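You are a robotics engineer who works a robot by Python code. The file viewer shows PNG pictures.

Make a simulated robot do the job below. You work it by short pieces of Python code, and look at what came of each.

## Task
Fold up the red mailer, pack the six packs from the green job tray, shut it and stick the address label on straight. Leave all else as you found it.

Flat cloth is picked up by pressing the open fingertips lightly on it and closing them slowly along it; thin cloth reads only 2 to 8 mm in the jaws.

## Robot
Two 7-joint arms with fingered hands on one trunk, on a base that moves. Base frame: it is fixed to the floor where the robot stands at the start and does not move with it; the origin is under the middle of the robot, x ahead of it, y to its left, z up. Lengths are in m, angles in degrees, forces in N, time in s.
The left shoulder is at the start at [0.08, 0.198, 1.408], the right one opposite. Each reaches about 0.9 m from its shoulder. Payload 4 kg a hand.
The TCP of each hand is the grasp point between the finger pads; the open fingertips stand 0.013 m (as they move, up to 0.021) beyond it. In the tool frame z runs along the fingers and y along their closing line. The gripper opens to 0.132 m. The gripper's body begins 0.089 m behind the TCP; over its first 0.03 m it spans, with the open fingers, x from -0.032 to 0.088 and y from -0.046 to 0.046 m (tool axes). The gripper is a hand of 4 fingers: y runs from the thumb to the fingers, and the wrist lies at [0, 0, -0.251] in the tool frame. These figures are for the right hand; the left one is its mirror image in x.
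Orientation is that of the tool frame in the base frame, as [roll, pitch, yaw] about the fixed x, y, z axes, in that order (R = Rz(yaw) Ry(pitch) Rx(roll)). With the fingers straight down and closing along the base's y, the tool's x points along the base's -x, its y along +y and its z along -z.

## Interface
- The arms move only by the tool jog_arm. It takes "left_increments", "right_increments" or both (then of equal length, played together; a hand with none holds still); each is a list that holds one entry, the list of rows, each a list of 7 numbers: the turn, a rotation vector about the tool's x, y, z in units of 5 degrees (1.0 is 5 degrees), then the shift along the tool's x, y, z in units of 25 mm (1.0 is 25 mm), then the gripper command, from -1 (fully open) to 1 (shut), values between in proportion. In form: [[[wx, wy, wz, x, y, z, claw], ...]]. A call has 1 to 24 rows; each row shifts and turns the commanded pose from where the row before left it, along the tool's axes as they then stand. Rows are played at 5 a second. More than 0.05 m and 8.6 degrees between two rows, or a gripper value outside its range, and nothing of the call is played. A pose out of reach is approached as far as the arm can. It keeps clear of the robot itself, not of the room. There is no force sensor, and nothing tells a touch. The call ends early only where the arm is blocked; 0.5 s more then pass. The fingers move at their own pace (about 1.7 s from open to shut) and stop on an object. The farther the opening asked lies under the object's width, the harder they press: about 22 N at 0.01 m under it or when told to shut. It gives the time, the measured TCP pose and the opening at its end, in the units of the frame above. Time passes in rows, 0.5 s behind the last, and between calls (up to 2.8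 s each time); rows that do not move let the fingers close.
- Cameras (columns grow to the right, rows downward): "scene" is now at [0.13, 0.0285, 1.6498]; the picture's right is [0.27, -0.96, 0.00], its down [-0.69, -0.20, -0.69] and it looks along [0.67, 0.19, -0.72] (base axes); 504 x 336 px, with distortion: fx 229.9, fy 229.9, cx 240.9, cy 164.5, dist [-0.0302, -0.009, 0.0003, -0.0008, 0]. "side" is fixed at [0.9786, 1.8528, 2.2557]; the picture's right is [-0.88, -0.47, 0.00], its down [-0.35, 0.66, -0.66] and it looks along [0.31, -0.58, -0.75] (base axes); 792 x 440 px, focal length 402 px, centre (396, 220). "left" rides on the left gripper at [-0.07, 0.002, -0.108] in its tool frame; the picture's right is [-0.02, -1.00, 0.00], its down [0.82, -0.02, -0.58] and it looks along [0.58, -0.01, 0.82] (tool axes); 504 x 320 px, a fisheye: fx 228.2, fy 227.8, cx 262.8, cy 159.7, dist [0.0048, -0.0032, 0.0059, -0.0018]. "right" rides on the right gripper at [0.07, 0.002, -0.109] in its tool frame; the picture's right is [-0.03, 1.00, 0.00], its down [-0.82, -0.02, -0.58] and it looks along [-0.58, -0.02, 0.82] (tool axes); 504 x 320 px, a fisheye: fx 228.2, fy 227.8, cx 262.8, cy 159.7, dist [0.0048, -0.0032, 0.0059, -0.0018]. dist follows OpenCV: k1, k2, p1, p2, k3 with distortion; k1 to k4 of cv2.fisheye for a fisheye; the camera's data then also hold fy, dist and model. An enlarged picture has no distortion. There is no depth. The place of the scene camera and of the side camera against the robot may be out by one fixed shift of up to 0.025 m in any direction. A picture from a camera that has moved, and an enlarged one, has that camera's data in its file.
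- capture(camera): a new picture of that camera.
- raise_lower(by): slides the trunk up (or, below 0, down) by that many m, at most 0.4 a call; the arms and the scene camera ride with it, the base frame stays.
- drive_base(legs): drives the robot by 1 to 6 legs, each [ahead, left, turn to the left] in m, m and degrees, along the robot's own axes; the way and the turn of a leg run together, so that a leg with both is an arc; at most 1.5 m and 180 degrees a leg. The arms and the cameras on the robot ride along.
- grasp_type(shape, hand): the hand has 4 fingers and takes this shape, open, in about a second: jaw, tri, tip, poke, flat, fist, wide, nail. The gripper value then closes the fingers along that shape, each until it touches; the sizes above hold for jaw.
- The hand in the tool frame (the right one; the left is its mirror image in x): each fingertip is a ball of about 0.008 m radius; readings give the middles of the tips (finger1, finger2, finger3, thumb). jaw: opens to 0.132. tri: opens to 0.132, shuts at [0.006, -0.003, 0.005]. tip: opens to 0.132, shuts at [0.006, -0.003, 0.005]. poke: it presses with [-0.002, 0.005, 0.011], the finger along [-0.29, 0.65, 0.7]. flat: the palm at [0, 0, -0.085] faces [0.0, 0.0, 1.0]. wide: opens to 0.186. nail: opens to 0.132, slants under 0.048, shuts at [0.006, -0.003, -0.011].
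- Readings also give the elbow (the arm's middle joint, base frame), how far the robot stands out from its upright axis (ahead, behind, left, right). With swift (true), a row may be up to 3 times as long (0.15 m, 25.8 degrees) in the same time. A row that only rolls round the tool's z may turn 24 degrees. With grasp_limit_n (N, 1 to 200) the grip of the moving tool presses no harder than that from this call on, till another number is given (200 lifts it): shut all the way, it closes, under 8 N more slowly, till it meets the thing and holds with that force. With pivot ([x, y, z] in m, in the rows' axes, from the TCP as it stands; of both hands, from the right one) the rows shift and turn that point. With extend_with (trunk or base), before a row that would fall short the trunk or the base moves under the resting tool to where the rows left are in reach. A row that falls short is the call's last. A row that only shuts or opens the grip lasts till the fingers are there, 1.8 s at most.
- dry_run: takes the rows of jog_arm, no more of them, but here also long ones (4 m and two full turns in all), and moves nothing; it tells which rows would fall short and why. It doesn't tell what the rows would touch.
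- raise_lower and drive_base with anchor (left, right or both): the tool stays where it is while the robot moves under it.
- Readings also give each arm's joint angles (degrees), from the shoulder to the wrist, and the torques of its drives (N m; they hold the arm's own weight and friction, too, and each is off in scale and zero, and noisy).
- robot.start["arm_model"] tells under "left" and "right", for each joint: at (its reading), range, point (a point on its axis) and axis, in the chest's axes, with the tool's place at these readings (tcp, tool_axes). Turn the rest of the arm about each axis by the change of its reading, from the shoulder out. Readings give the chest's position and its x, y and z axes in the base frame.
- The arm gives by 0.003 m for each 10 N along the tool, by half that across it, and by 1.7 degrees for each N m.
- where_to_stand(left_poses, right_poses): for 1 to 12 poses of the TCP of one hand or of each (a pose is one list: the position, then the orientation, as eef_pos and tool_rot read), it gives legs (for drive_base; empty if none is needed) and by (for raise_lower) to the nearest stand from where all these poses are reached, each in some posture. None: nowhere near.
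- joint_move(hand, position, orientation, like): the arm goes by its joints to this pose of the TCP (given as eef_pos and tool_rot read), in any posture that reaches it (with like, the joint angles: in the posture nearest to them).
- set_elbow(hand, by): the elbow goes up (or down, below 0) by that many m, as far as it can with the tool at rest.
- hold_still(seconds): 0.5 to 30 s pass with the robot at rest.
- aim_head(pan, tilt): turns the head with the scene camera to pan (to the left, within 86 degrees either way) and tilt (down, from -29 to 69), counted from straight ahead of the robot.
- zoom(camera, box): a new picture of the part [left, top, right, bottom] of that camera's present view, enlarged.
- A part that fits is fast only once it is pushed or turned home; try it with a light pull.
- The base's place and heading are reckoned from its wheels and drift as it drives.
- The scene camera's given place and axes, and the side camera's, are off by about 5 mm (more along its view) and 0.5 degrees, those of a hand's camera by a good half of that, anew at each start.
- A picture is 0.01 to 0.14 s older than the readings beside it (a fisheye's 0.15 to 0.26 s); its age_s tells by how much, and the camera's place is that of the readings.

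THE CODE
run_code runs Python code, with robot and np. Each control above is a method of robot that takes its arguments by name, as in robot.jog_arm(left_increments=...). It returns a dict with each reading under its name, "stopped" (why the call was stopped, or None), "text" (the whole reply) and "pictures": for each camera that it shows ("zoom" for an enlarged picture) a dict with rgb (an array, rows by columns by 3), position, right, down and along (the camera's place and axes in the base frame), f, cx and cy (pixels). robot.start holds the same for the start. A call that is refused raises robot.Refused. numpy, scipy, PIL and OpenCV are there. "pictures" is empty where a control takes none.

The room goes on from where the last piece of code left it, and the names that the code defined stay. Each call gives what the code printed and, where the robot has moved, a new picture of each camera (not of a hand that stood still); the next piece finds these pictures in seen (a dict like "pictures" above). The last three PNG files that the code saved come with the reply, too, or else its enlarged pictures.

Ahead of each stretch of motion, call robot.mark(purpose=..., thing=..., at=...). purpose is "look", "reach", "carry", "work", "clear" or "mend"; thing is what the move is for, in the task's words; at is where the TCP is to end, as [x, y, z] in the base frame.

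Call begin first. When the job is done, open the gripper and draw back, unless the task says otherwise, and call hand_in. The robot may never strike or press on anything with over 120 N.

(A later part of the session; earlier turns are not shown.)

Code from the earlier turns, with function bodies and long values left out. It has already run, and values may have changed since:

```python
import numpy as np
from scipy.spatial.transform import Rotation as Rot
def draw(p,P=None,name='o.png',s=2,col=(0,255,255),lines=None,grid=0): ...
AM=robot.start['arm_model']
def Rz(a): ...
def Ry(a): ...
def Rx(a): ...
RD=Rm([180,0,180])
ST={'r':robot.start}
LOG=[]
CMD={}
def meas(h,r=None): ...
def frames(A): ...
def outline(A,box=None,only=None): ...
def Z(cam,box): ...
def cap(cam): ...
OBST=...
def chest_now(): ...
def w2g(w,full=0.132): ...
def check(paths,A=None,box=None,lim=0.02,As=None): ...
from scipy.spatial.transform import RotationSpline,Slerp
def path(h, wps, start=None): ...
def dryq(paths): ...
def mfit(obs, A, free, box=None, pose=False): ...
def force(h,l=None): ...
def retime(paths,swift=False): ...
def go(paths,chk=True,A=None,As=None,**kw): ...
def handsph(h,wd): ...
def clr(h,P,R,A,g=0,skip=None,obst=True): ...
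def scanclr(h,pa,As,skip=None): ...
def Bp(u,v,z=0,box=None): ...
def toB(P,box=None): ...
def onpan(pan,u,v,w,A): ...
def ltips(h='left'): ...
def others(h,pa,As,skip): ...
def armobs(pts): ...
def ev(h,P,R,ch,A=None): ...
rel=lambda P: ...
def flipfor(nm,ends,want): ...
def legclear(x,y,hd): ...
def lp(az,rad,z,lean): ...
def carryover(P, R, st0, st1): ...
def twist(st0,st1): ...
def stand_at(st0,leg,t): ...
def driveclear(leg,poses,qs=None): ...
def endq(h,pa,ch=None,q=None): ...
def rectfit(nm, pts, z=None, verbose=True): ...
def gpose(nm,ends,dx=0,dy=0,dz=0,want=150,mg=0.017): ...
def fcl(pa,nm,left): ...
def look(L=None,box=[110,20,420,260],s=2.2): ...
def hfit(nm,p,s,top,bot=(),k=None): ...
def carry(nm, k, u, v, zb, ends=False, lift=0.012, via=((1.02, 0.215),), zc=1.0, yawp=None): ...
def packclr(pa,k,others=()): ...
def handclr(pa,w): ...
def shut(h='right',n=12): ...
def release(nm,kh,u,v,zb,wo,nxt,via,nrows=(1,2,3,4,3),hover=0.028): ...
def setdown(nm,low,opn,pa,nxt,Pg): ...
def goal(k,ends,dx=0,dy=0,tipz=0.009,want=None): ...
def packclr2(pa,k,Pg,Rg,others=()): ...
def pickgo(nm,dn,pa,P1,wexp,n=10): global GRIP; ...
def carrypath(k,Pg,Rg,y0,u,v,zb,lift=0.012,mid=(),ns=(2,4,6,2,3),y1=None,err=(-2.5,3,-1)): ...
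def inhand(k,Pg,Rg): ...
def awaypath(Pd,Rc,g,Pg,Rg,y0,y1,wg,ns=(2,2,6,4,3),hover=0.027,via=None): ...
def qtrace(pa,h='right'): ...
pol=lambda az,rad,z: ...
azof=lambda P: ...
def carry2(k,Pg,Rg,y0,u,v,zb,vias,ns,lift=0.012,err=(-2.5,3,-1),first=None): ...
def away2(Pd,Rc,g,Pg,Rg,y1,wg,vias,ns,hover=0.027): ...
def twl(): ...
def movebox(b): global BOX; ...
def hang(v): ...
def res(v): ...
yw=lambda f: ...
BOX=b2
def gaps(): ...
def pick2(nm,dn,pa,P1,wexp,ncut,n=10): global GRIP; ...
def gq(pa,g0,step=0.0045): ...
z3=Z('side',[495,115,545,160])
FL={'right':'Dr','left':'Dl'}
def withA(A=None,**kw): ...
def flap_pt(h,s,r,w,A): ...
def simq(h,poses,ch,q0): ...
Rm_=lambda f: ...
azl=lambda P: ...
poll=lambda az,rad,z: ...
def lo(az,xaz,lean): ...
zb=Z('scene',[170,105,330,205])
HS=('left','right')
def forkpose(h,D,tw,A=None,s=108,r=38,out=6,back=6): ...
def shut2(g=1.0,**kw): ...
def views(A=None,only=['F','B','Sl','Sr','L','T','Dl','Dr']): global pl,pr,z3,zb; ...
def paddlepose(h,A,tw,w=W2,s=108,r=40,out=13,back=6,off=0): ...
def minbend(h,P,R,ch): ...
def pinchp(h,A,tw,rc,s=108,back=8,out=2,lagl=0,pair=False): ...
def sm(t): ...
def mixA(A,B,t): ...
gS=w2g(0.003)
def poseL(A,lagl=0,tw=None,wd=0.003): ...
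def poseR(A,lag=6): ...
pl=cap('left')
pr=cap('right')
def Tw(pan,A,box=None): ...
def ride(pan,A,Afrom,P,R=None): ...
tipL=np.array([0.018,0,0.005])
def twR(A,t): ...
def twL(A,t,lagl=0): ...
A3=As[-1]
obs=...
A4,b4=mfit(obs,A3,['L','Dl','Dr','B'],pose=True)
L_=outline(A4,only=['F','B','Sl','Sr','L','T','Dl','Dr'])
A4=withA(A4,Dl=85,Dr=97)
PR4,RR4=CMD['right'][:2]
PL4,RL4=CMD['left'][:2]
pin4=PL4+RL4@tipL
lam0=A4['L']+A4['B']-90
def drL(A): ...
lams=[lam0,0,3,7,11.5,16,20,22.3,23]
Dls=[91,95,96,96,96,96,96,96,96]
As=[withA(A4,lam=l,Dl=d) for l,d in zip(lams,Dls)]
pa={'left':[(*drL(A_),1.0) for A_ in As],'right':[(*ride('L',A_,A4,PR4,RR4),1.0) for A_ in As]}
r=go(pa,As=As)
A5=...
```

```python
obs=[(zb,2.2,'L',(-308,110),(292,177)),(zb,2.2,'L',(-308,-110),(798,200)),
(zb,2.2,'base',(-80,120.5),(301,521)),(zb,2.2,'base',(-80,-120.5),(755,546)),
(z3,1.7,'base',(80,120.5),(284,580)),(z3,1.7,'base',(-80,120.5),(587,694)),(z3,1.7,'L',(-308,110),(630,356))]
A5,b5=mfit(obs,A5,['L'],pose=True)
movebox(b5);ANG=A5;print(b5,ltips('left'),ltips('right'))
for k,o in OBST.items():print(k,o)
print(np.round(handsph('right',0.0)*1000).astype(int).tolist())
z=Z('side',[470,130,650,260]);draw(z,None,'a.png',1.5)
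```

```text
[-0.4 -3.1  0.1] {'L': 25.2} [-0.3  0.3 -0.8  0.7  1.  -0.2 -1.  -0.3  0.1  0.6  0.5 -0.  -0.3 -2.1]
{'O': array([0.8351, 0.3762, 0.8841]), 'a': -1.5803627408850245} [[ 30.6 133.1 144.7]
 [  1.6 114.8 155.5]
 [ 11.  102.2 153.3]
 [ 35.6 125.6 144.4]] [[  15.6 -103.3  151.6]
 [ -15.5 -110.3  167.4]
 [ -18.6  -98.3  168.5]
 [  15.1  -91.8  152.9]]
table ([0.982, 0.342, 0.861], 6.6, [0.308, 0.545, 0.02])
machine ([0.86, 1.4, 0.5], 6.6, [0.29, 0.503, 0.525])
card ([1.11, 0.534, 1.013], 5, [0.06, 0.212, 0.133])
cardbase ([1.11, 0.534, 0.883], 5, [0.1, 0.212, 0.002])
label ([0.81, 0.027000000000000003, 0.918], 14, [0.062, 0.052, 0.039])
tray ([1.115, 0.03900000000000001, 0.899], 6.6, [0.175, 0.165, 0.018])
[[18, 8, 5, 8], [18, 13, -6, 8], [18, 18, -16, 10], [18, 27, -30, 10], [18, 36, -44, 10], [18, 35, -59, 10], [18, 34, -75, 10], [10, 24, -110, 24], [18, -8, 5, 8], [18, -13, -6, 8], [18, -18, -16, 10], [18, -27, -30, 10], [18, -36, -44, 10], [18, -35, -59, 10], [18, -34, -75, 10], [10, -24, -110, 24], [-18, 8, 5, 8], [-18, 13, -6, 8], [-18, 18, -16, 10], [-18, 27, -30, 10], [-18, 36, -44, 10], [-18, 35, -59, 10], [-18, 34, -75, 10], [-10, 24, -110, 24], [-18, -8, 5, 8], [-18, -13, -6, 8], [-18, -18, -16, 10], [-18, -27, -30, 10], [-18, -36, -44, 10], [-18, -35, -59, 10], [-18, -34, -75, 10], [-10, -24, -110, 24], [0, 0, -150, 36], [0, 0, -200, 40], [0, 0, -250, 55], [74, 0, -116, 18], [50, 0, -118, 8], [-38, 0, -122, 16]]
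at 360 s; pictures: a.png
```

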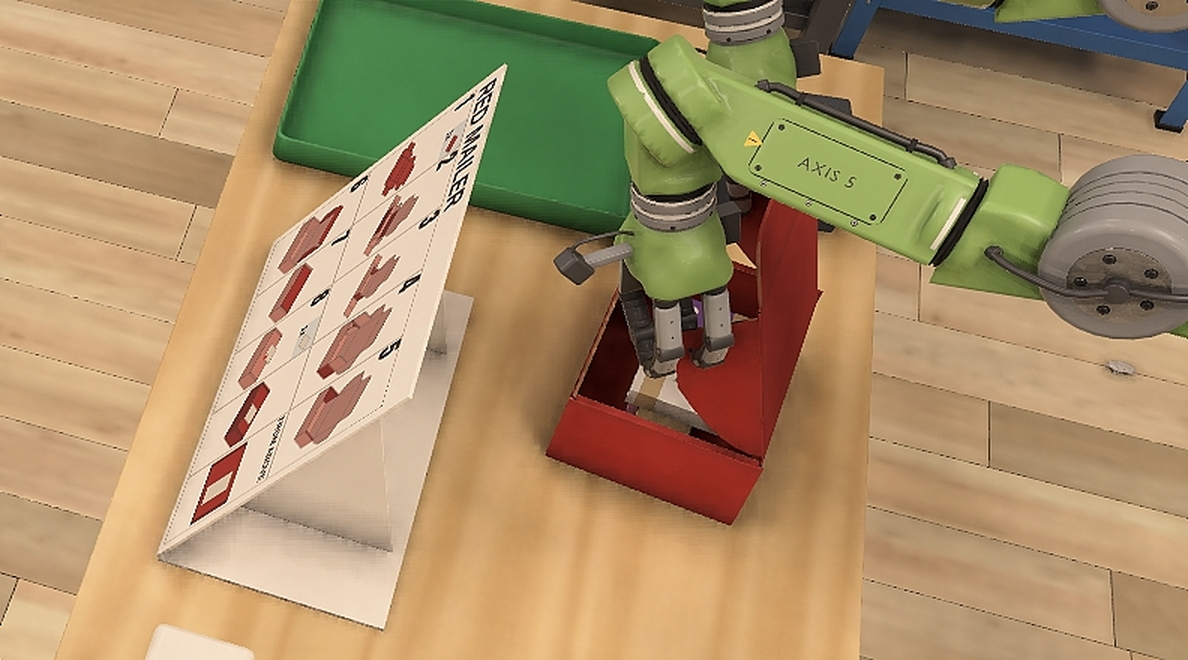

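```python
from scipy.optimize import brentq
def tuck_pt(r,v,w,A): return onpan('T',-308-r,v,w,A)
def lid_pt(s,v,w,A): return onpan('L',-153.5-s,v,w,A)
def walledge(A): return onpan('F',153.5,0,-3,A)
def lam_on_wall(T,A):
    E=walledge(A)
    def f(l):
        F=frames(withA(A,lam=l,T=T))['T'];return (np.linalg.inv(F)@np.r_[E,1])[2]
    l=brentq(f,40,95);F=frames(withA(A,lam=l,T=T))['T'];return l,-(np.linalg.inv(F)@np.r_[E,1])[0]-308
print(walledge(ANG),lid_pt(0,0,0,ANG))
for T in (0,15,30,45,60,70,80,85,90,94):print(T,np.round(lam_on_wall(T,ANG),1))
def Rtk(back,side): return Rz(BOX['a'])@Rx(side)@Ry(-back)@Rz(90)@Rz(90)@RD
print(np.round(Rtk(0,0),2),np.round(CMD['right'][1],2))
def tkpose(A,r,back,side=12,v=-40,Re=7):
    R=Rtk(back,side);return Bp(*tuck_pt(r,v,-3-Re,A))-R@np.array([-0.018,0,0.005]),R
qR=np.array(ST['r']['right_joint angles']);ch=chest_now()
sh=ch[0]+ch[1]@np.array(AM['right']['point'][1])
for T,l,r,bk in ((0,90,60,20),(45,87,56,15),(70,80,54,10),(95,66,53,6),(108,63,51,4),(108,67,51,3)):
    A_=withA(ANG,T=T,lam=l,D=88);P,R=tkpose(A_,r,bk)
    print(T,np.round(toB(P)),round(np.linalg.norm(P-0.251*R[:,2]-sh),3),simq('right',[(P,R)],ch,qR),{k:round(v) for k,v in clr('right',P,R,A_,gS,skip=['T']).items() if v<25})
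```

```text
[79.2573  0.     72.5235] [-81.9905   0.      72.0533]
0 [89.6  7.7]
15 [88.9  8.2]
30 [88.   9.3]
45 [86.8 11.5]
60 [84.9 15.8]
70 [82.7 21.4]
80 [78.7 31.9]
85 [75.5 40.5]
90 [71.2 52.3]
94 [66.7 64.2]
[[ 1.   -0.03 -0.  ]
 [-0.03 -1.   -0.  ]
 [ 0.    0.   -1.  ]] [[ 0.89  0.09 -0.46]
 [ 0.19 -0.96  0.19]
 [-0.42 -0.25 -0.87]]
0 [147. -42.  92.] 0.604 [([-9, 39, 8, 48, 161, 88, -102], 0, 0)] {'T': 6}
45 [135. -42.  59.] 0.623 [([-9, 51, -12, 51, 163, 87, -103], 1, 0)] {'F': 22, 'L': 24, 'T': 3}
70 [121. -42.  65.] 0.625 [([-9, 49, -3, 44, 162, 93, -106], 0, 0)] {'F': 13, 'L': 15, 'T': 2}
95 [101. -41.  95.] 0.611 [([-9, 43, 9, 44, 157, 105, -111], 0, 0)] {'F': 7, 'L': 9, 'T': 1, 'Dr': 24}
108 [ 89. -41. 100.] 0.606 [([-9, 41, 12, 45, 155, 110, -112], 0, 0)] {'F': 11, 'L': 2, 'T': 0, 'Dr': 19}
108 [ 90. -41.  89.] 0.615 [([-9, 44, 8, 43, 157, 108, -112], 0, 0)] {'F': 1, 'L': 0, 'T': -2, 'Dr': 18}
at 360 s; pictures: none, as the robot has not moved
```

```python
def Rb(back,out=0,tw=0): return Rz(BOX['a'])@Rz(-tw)@Ry(-back)@Rx(-out)@Rz(90)@RD
def touchpose(R,pt,nrm,gap,wd=0.002):
    # put the nearest fingertip ball 'gap' mm off the plane (pt, outward normal nrm; box frame), tips' middle over pt
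    n=Rz(BOX['a'])@nrm;T=np.array([[sx*0.018,sy*(0.008+wd/2),0.005] for sx in(1,-1) for sy in(1,-1)])@R.T
    c=R@np.array([0,0,0.005]);d=((T-c)@n).min()
    return Bp(*pt)-c+n*(0.008+gap/1000-d)
def lidn(A): return -frames(A)['L'][:3,2]
g22=w2g(0.022);g02=w2g(0.002)
A6=withA(ANG,Dl=86)
P0,R0=CMD['left'][:2];B0=toB(P0)
Rp=Rb(42,4);Pp=touchpose(Rp,lid_pt(125,15,-3,A6),lidn(A6),1.0)
print(toB(Pp))
def slerp(Ra,Rb_,t): return Slerp([0,1],Rot.from_matrix([Ra,Rb_]))([t]).as_matrix()[0]
wps=[(Bp(*(B0+[3,2,0])),R0,g22,2),(Bp(*(B0+[24,8,2])),slerp(R0,Rp,0.08),g22,2),(Bp(40,168,166),slerp(R0,Rp,0.3),w2g(0.012),3),(Bp(-25,178,188),slerp(R0,Rp,0.62),g02,3),(Bp(-72,115,205),slerp(R0,Rp,0.9),g02,3),(Bp(*(toB(Pp)+[-14,14,6])),Rp,g02,3),(Pp,Rp,g02,2)]
pl_=path('left',wps)
pl_=[(P,R,g22 if i<5 else g02) for i,(P,R,g) in enumerate(pl_)]
scanclr('left',pl_,[withA(A6,Dl=d) for d in (92,88,86)]);check({'left':pl_},A=A6);qtrace(pl_,'left');print(dryq(retime({'left':pl_})))
```

```text
[-52.3207  15.3488 197.5098]
0:Dl1 1:Dl-1 2:Dl-2 3:Dl1 4:Dl11 5:Dl14 6:Dl26 7:Dl30 8:Dl34 9:Dl37 10:L28 11:L21 12:L26 13:L20 14:L19 15:L17 16:L11 17:L2
18 rows; left/tip/Dl -3@0, left/tip/L 2@17, left/fing/Dl 6@0, left/body/T 13@0 {'left': array([ -30.,  -12.,   32.,  105.,   18., -103., -126.])}
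radius/q2 534/51 536/53 547/54 556/54 554/45 551/38 549/32 535/21 508/9 483/-1 463/-9 446/-15 442/-19 448/-18 459/-17 468/-16 476/-14 486/-12
every row is in reach
at 360 s; pictures: scene, side
```

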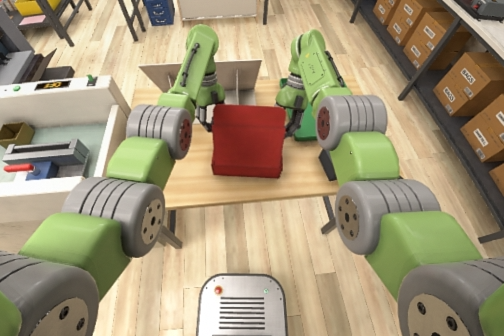

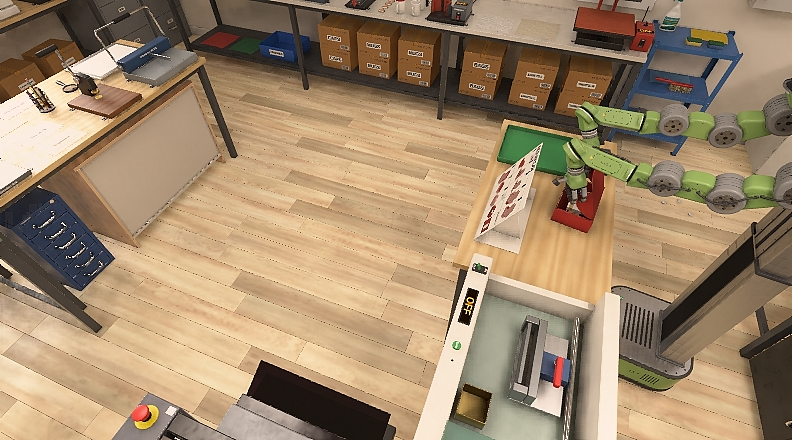

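```python
g30=w2g(0.030)
wps=[(P0,R0,g30,1),(Bp(*(B0+[24,10,2])),slerp(R0,Rp,0.06),g30,3),(Bp(42,170,166),slerp(R0,Rp,0.3),g30,3),(Bp(-25,178,188),slerp(R0,Rp,0.62),g02,3),(Bp(-72,115,205),slerp(R0,Rp,0.9),g02,3),(Bp(*(toB(Pp)+[-14,14,6])),Rp,g02,3),(Pp,Rp,g02,2)]
pl_=path('left',wps)
pl_=[(P,R,g30 if i<6 else g02) for i,(P,R,g) in enumerate(pl_)]
scanclr('left',pl_,[withA(A6,Dl=d) for d in (86,86)])
robot.mark(purpose='reach',thing='lid of the red mailer',at=Pp.tolist())
r=go({'left':pl_},A=A6)
views(A6);print(ltips('left'),ltips('right'))
```

```text
0:Dl-1 1:Dl-0 2:Dl2 3:Dl6 4:Dl14 5:Dl17 6:Dl28 7:Dl31 8:Dl35 9:Dl37 10:L28 11:L21 12:L26 13:L20 14:L19 15:L17 16:L11 17:L2
18 rows; left/tip/Dl -1@0, left/tip/L 2@17, left/body/T 12@0 {'left': array([ -30.,   -5.,   19.,  114.,   20., -107., -125.])}
left B [-51.1  15.7 197.3] err [ 1.2  0.3 -0.2] [ 0.3  0.1 -0. ] w 0.0019 q [-30.8, -17.2, 40.7, 100.2, 16.6, -101.1, -126.3] elb [-463.  161.  247.]
[[-51.3  33.3 188.1]
 [-58.1  -2.  192.2]
 [-49.   -3.  199.6]
 [-44.1  33.3 197.1]] [[  12.7 -100.2  151.3]
 [ -18.8 -113.4  161.5]
 [ -16.4 -103.8  171.1]
 [  12.   -90.5  151.1]]
at 365 s; pictures: scene, right, left, side, a.png, b.png, c.png
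```

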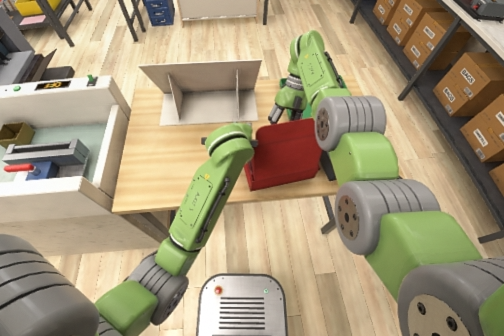

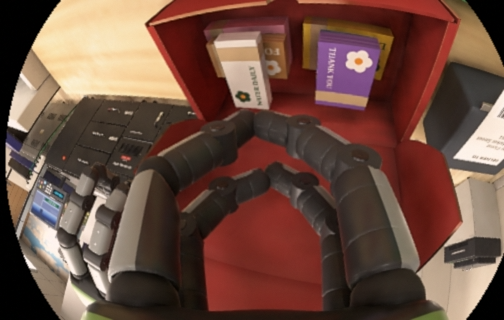

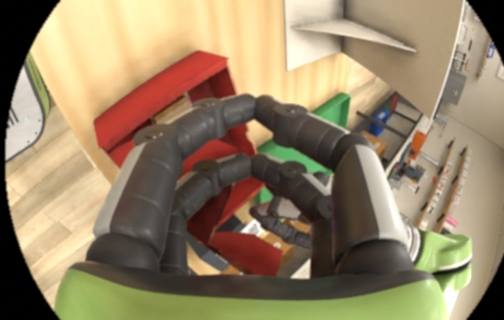

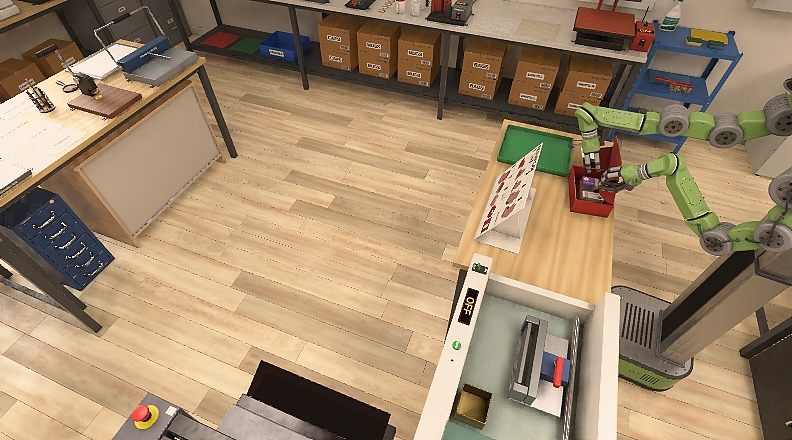

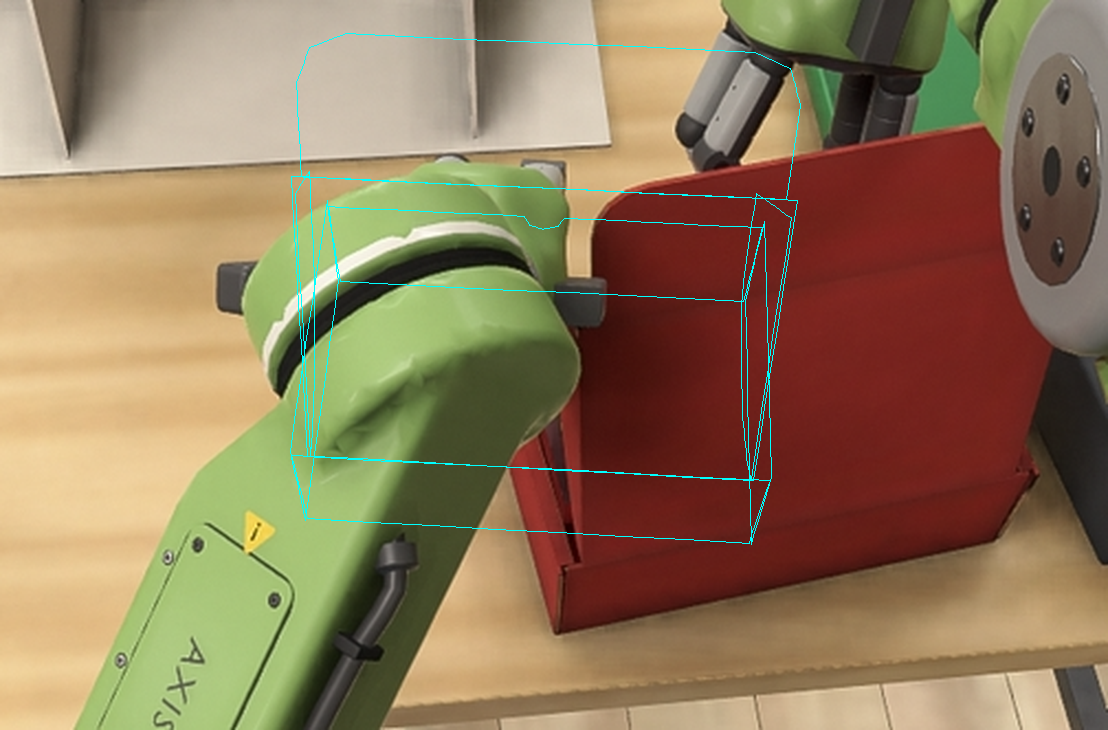

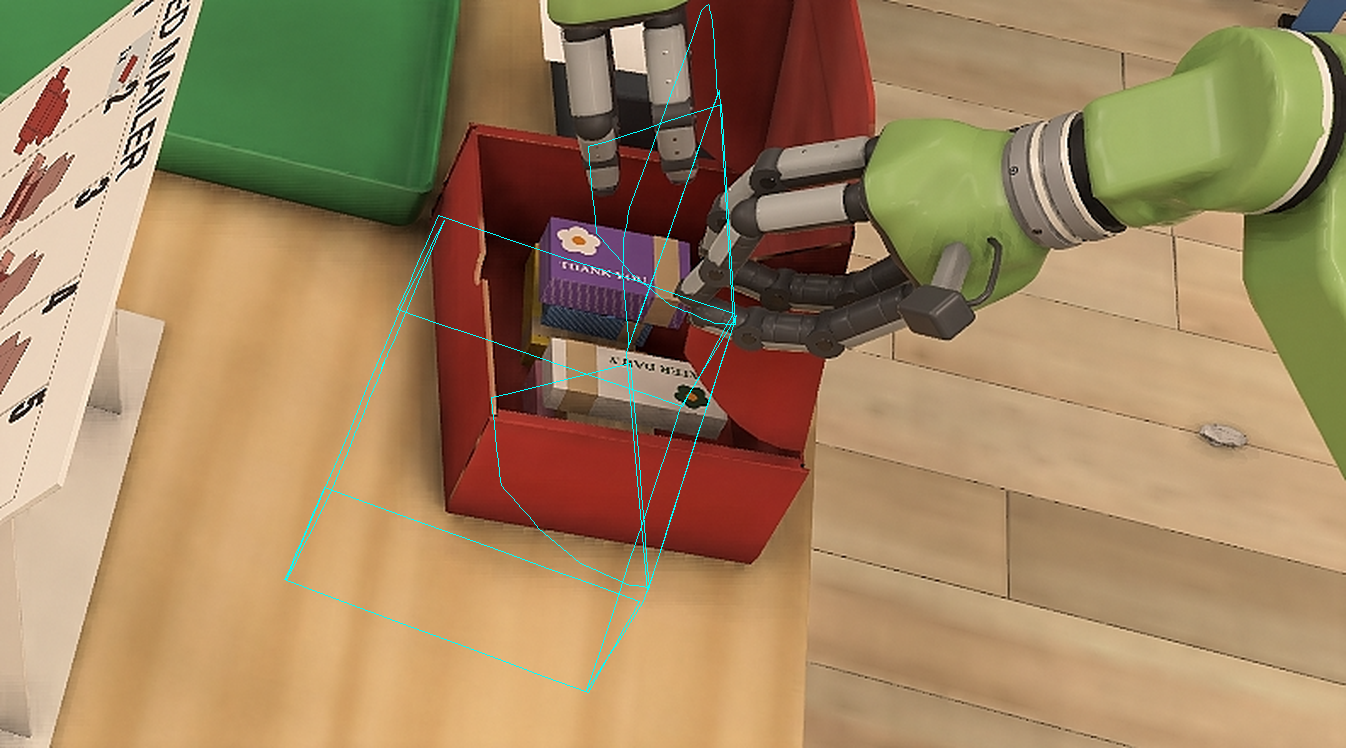

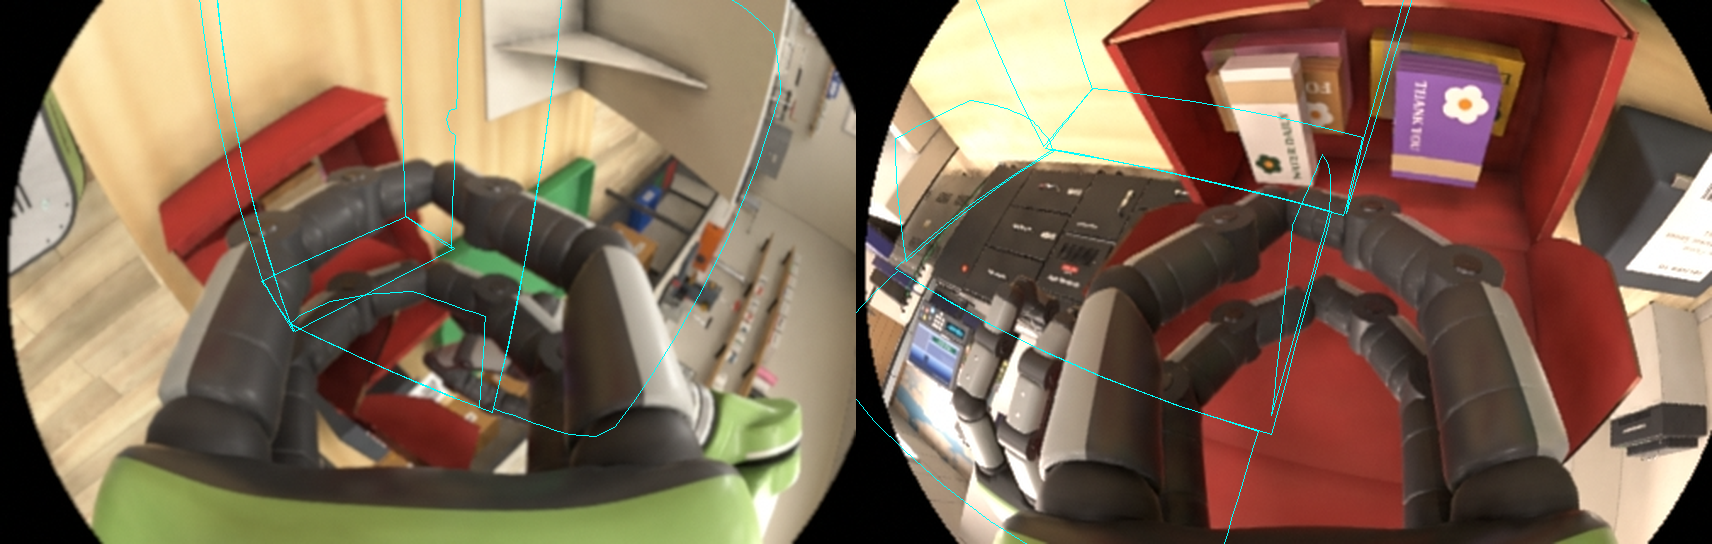

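```python
zb=Z('scene',[225,95,365,205]);draw(zb,None,'a.png',2.2)
z3=Z('side',[555,125,645,225]);draw(z3,None,'b.png',1.9)
pr=cap('right');draw(pr,None,'c.png',2.6)
print(LOG[-1]['text'][:1500])
```

```text
time: 364.4
left_eef_pos: [0.7845, 0.3933, 1.0814]
left_tool_rot: [-138.0, -2.7, -94.3]
left_gripper_width: 0.0019
left_shape: jaw
left_fingertips: [[-0.018, 0.0064, 0.0055], [0.0177, 0.0086, 0.0003], [0.0186, -0.0032, 0.0009], [-0.0179, -0.005, 0.0037]]
left_joint angles: [-30.8, -17.2, 40.7, 100.2, 16.6, -101.1, -126.3]
left_joint torques: [-1.82, 9.3, 9.49, 10.05, -0.06, 0.81, -0.29]
left_elbow: [0.3766, 0.5501, 1.1308]
right_eef_pos: [0.8317, 0.2724, 1.0457]
right_tool_rot: [-163.9, 25.0, 12.4]
right_gripper_width: 0.0021
right_shape: jaw
right_fingertips: [[0.0169, 0.0006, 0.0035], [-0.0181, 0.007, 0.0069], [-0.0179, -0.0043, -0.001], [0.0184, -0.0087, 0.0056]]
right_joint angles: [-3.1, 51.4, 24.6, 10.8, 133.2, 148.5, -152.5]
right_joint torques: [1.95, 16.16, 13.58, 6.26, 0.25, 0.53, 0.38]
right_elbow: [0.6401, 0.2026, 1.3187]
left joints allow a turn about the tool's z of: [40.0, -300.0]
trunk travel left (down, up): [-0.843, -0.003]
robot x, y, heading: [0.259, 0.3772, 1.3]
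stands out: [0.751, 0.275, 0.299, 0.275]
chest position: [0.2597, 0.3743, 1.4302]
chest axes: [[0.9997, 0.0256, -0.0031], [-0.0256, 0.9997, 0.0001], [0.0031, 0.0, 1.0]]
head pan, tilt: [0.1, 60.0]
at 365 s; pictures: a.png, b.png, c.png
```

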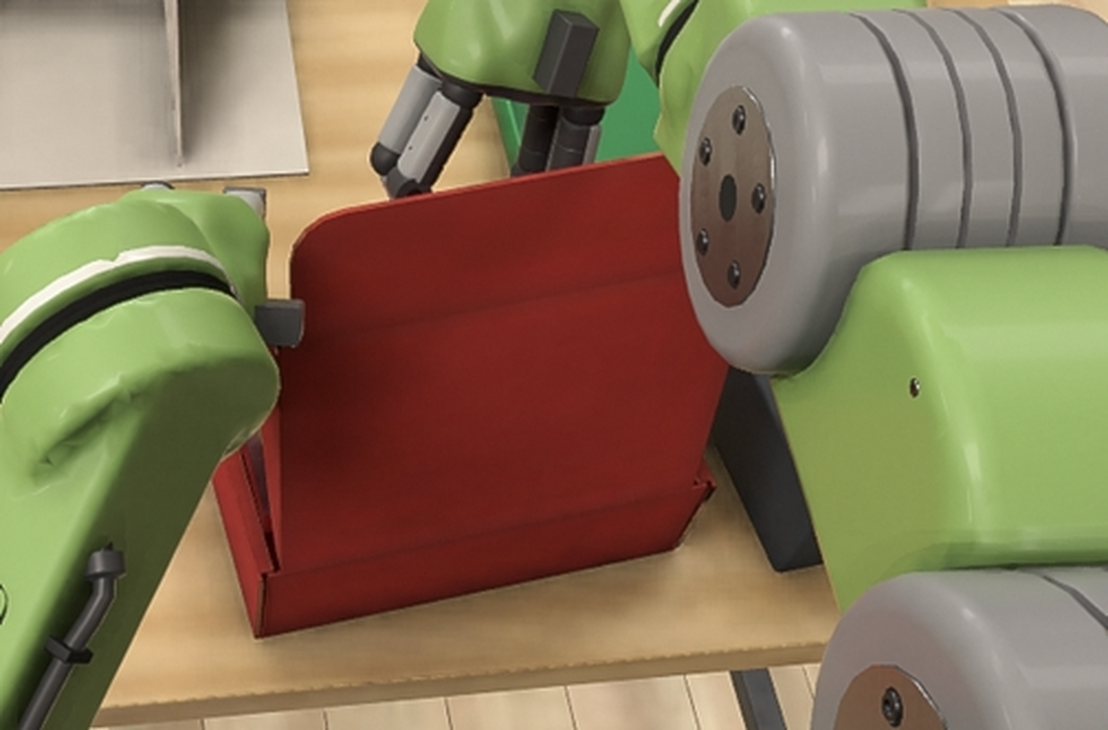

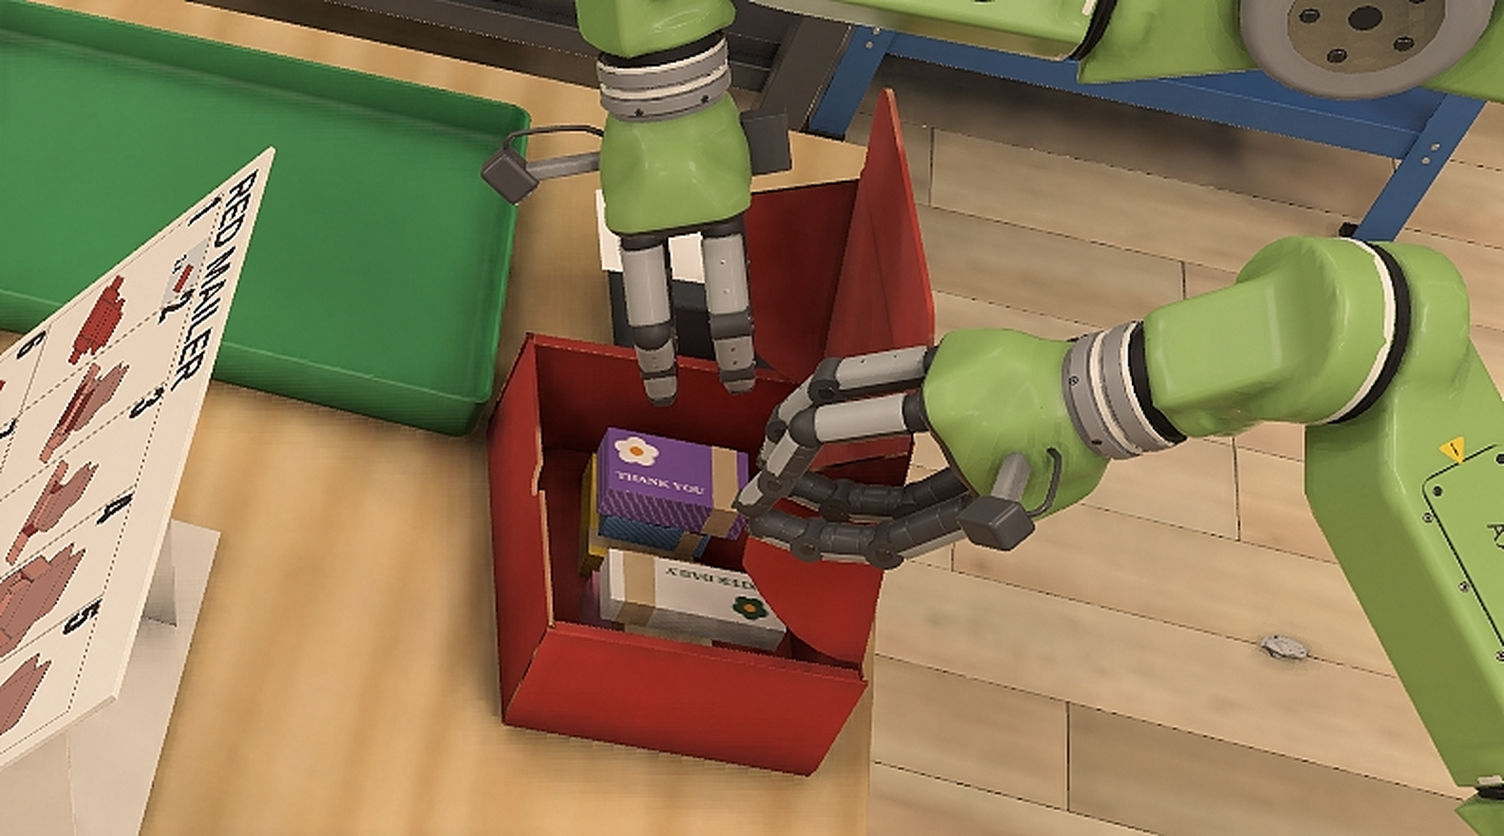

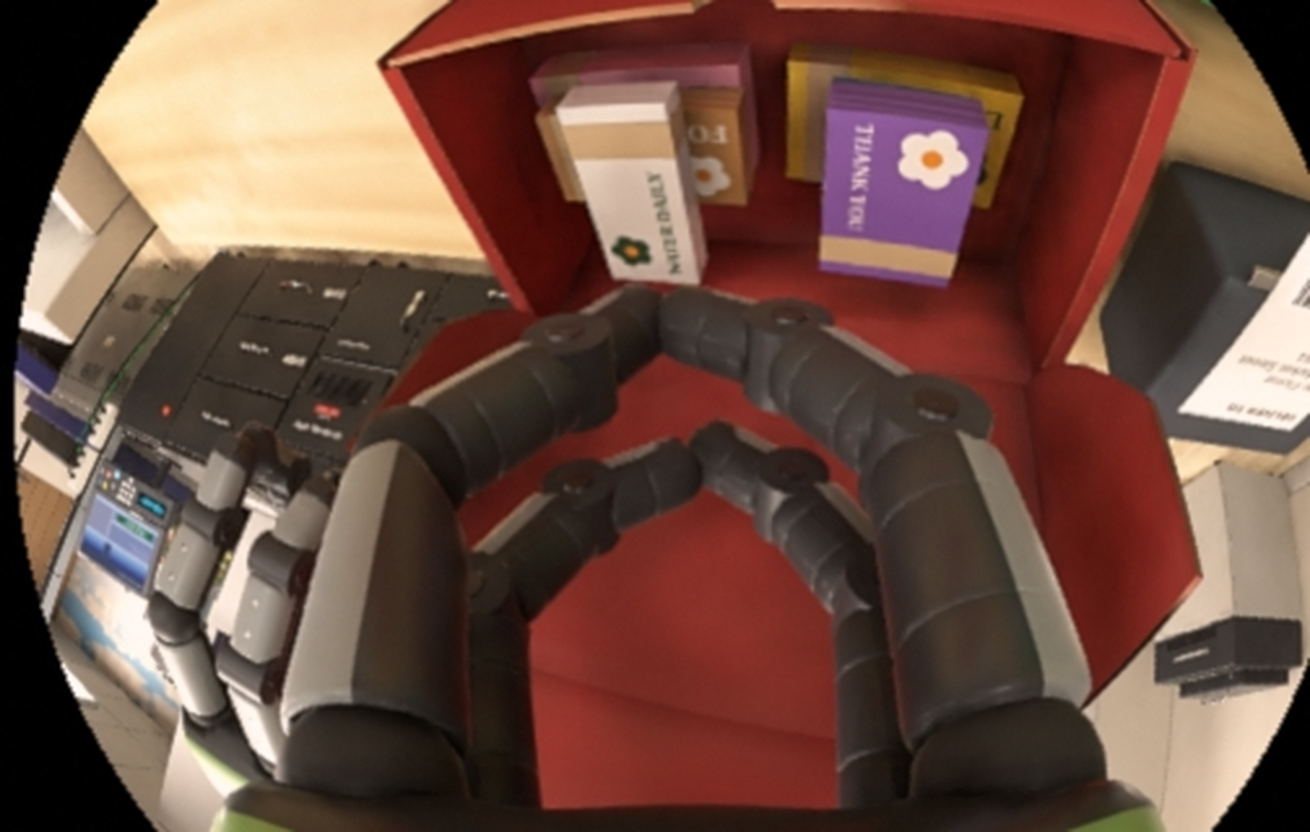

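```python
bg={'O':np.array([0.795,0.255,0.8841]),'a':12.0}
obs=[(zb,2.2,'base',(-80,120.5),(259,636)),(zb,2.2,'base',(-80,-120.5),(675,549)),
(z3,1.9,'base',(80,120.5),(504,724)),(z3,1.9,'base',(-80,120.5),(811,775)),(z3,1.9,'base',(80,-120.5),(488,428)),(z3,1.9,'F',(153.5,-117.5),(528,334)),
(z3,1.9,'Dr',(-300,-110),(858,181)),
(pr,2.6,'Dr',(-153.5-124.5,-174.5),(1200,577)),(pr,2.6,'Dr',(-153.5-67.5,-174.5),(1156,406)),(pr,2.6,'Dr',(-300,-110),(1090,700)),
(pr,2.6,'F',(153.5,117.5),(390,60)),(pr,2.6,'F',(153.5,-117.5),(1184,50)),(pr,2.6,'Dl',(-153.5-67.5,174.5),(442,324)),(z3,1.9,'Dl',(-153.5-67.5,174.5),(745,567))]
A7,b7=mfit(obs,withA(ANG,lam=8,D=80),['L','Dl','Dr'],box=bg,pose=True)
A7,b7=mfit(obs,A7,['L','Dl','Dr'],box=b7,pose=True)
movebox(b7);ANG=A7;print(b7)
L_=outline(A7,only=['F','B','Sl','Sr','L','T','Dl','Dr'])
draw(zb,None,'a.png',2.2,lines=L_);draw(z3,None,'b.png',1.9,lines=L_);draw(pr,None,'c.png',2.6,lines=L_)
print(ltips('left'),ltips('right'))
for h in HS:print(h,{k:round(v) for k,v in clr(h,*meas(h),A7,g02).items() if v<40})
```

```text
[13.5  4.8  2.9] {'L': 17.6, 'Dl': 92.2, 'Dr': 72.8} [  2.1  -0.6   2.3  -1.3  -1.1  -2.5  -0.3  -3.6  -3.3  -0.9   0.    1.3  -4.2  -1.2   1.6  -2.7  -0.3  -0.5 -12.5  11.    0.3   3.5  -0.9   4.
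   1.4  -0.1  -1.3   1.5]
[0. 0. 0.] {'L': 17.6, 'Dl': 92.2, 'Dr': 72.8} [  2.1  -0.6   2.3  -1.3  -1.1  -2.5  -0.4  -3.6  -3.3  -0.9   0.    1.3  -4.2  -1.2   1.6  -2.7  -0.3  -0.5 -12.5  11.    0.3   3.5  -0.9   4.
   1.4  -0.1  -1.3   1.5]
{'O': array([0.8072, 0.2625, 0.8841]), 'a': 14.859467274739073}
[[ 16.3 149.2 188.1]
 [ -0.2 117.3 192.2]
 [  8.3 113.8 199.6]
 [ 23.3 147.1 197.1]] [[ 40.    3.1 151.3]
 [  6.   -0.7 161.5]
 [ 11.    7.8 171.1]
 [ 42.   12.5 151.1]]
left {'L': 12, 'T': 16, 'Dl': 0}
right {}
at 365 s; pictures: a.png, b.png, c.png
```

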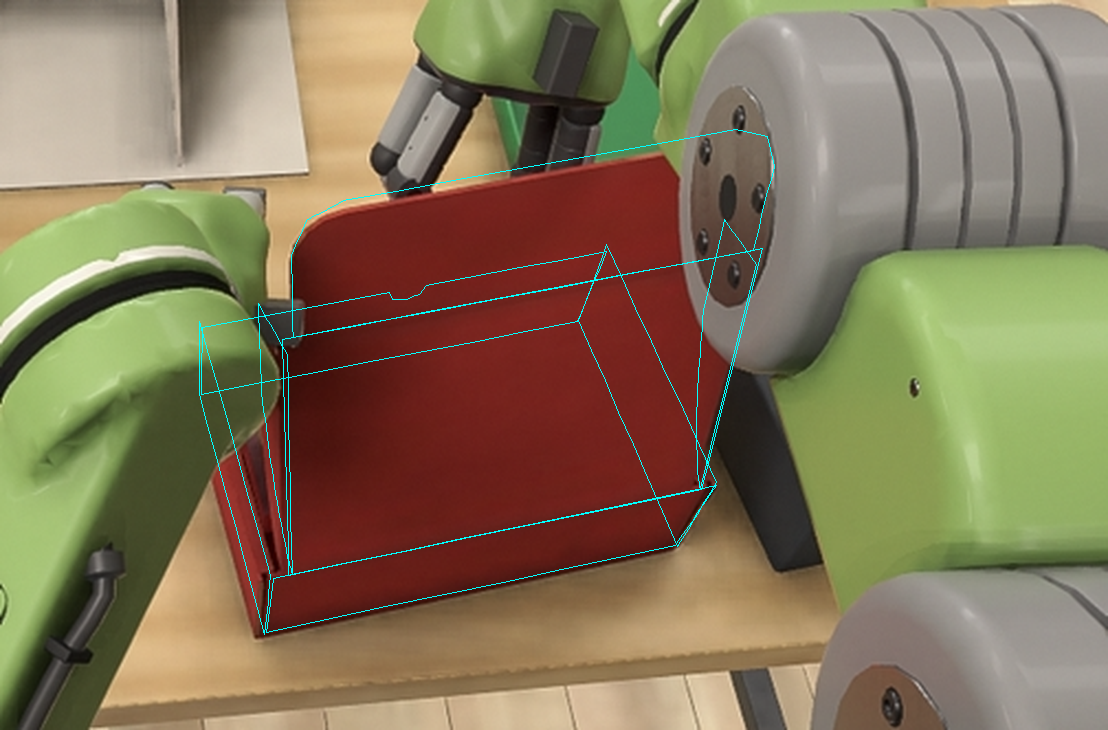

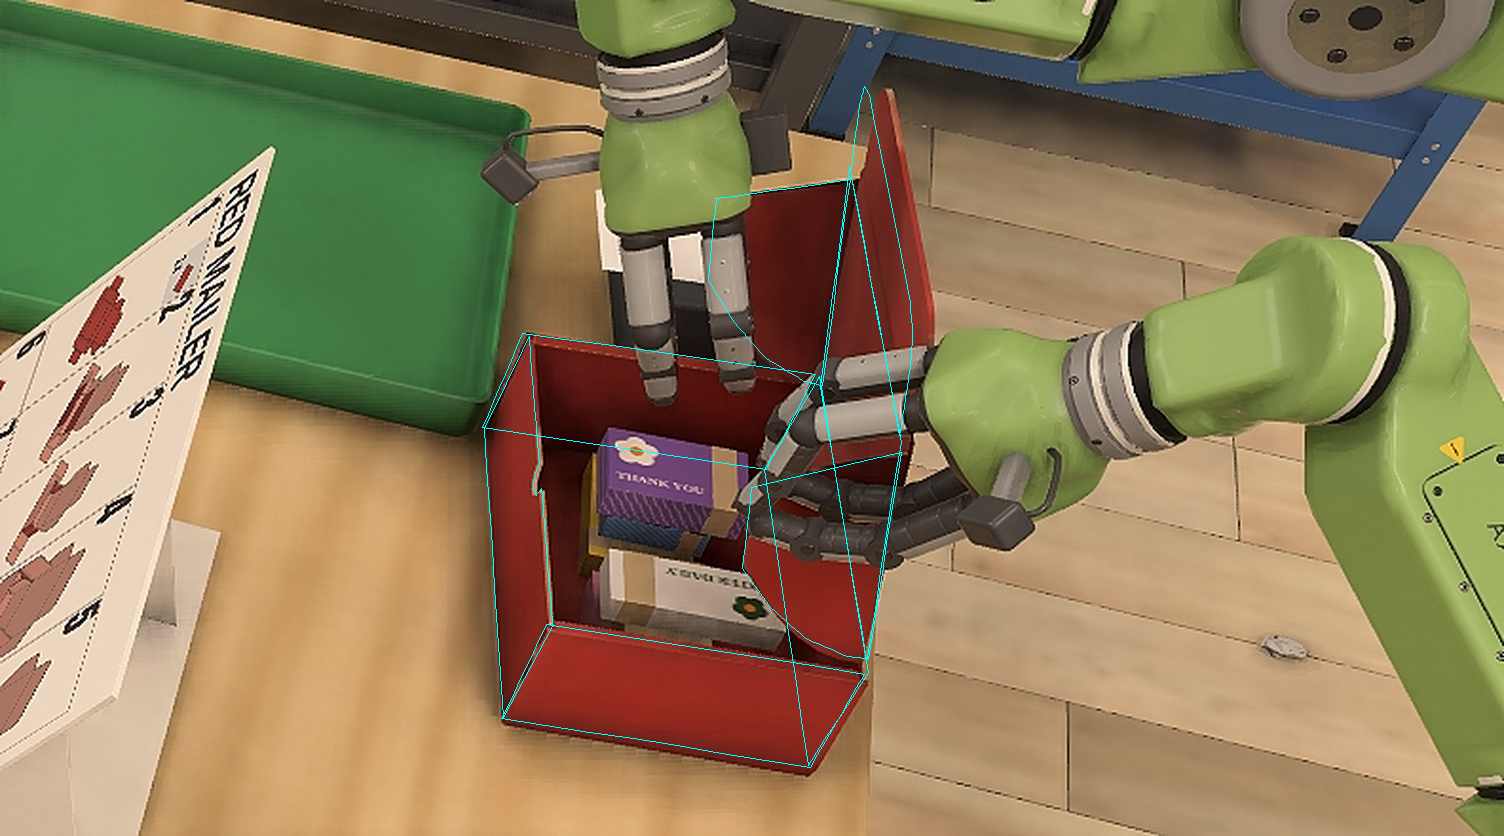

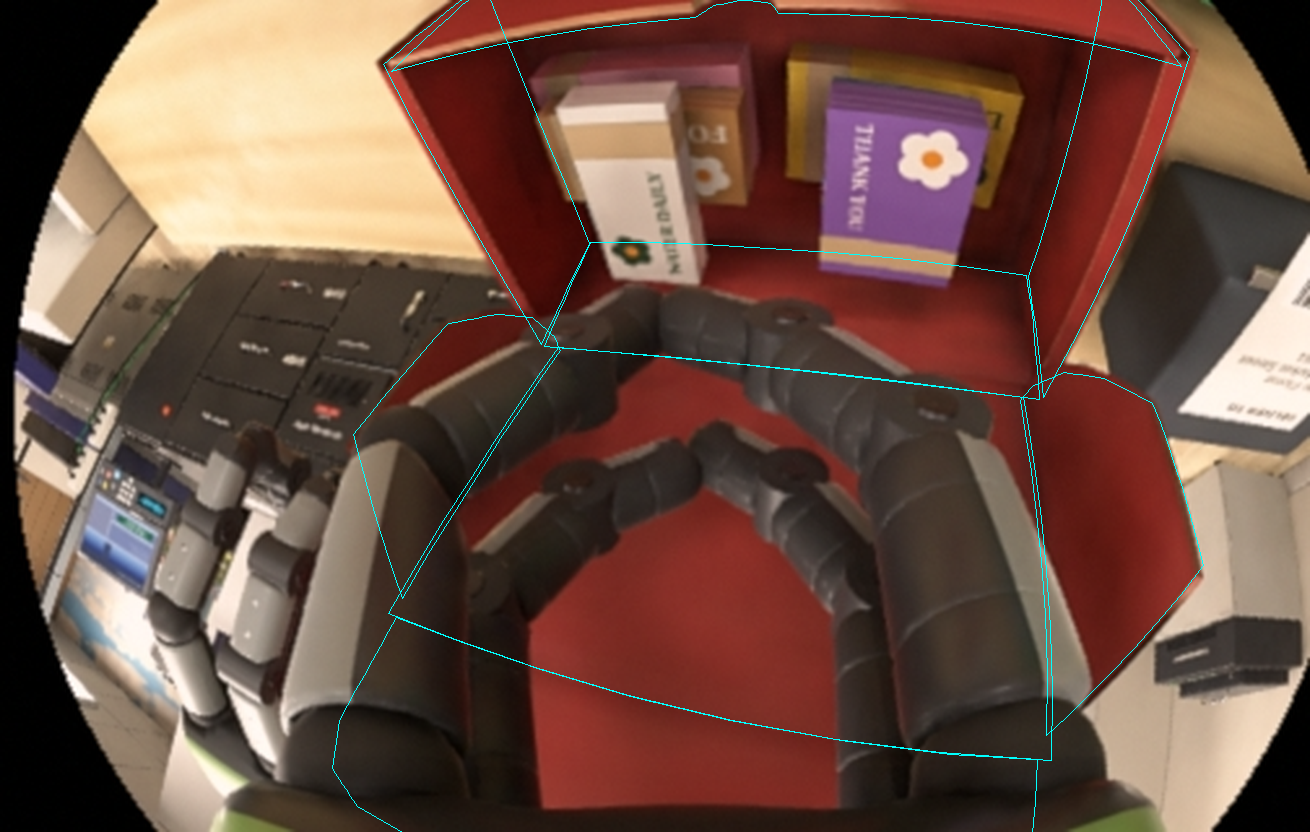

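```python
za=Z('right',[370,100,450,180]);draw(za,None,'a.png',2.0)
zc=Z('scene',[300,150,330,180]);draw(zc,None,'b.png',2.2)
zd=Z('side',[590,160,615,180]);draw(zd,None,'c.png',1.6)
```

```text
at 365 s; pictures: a.png, b.png, c.png
```

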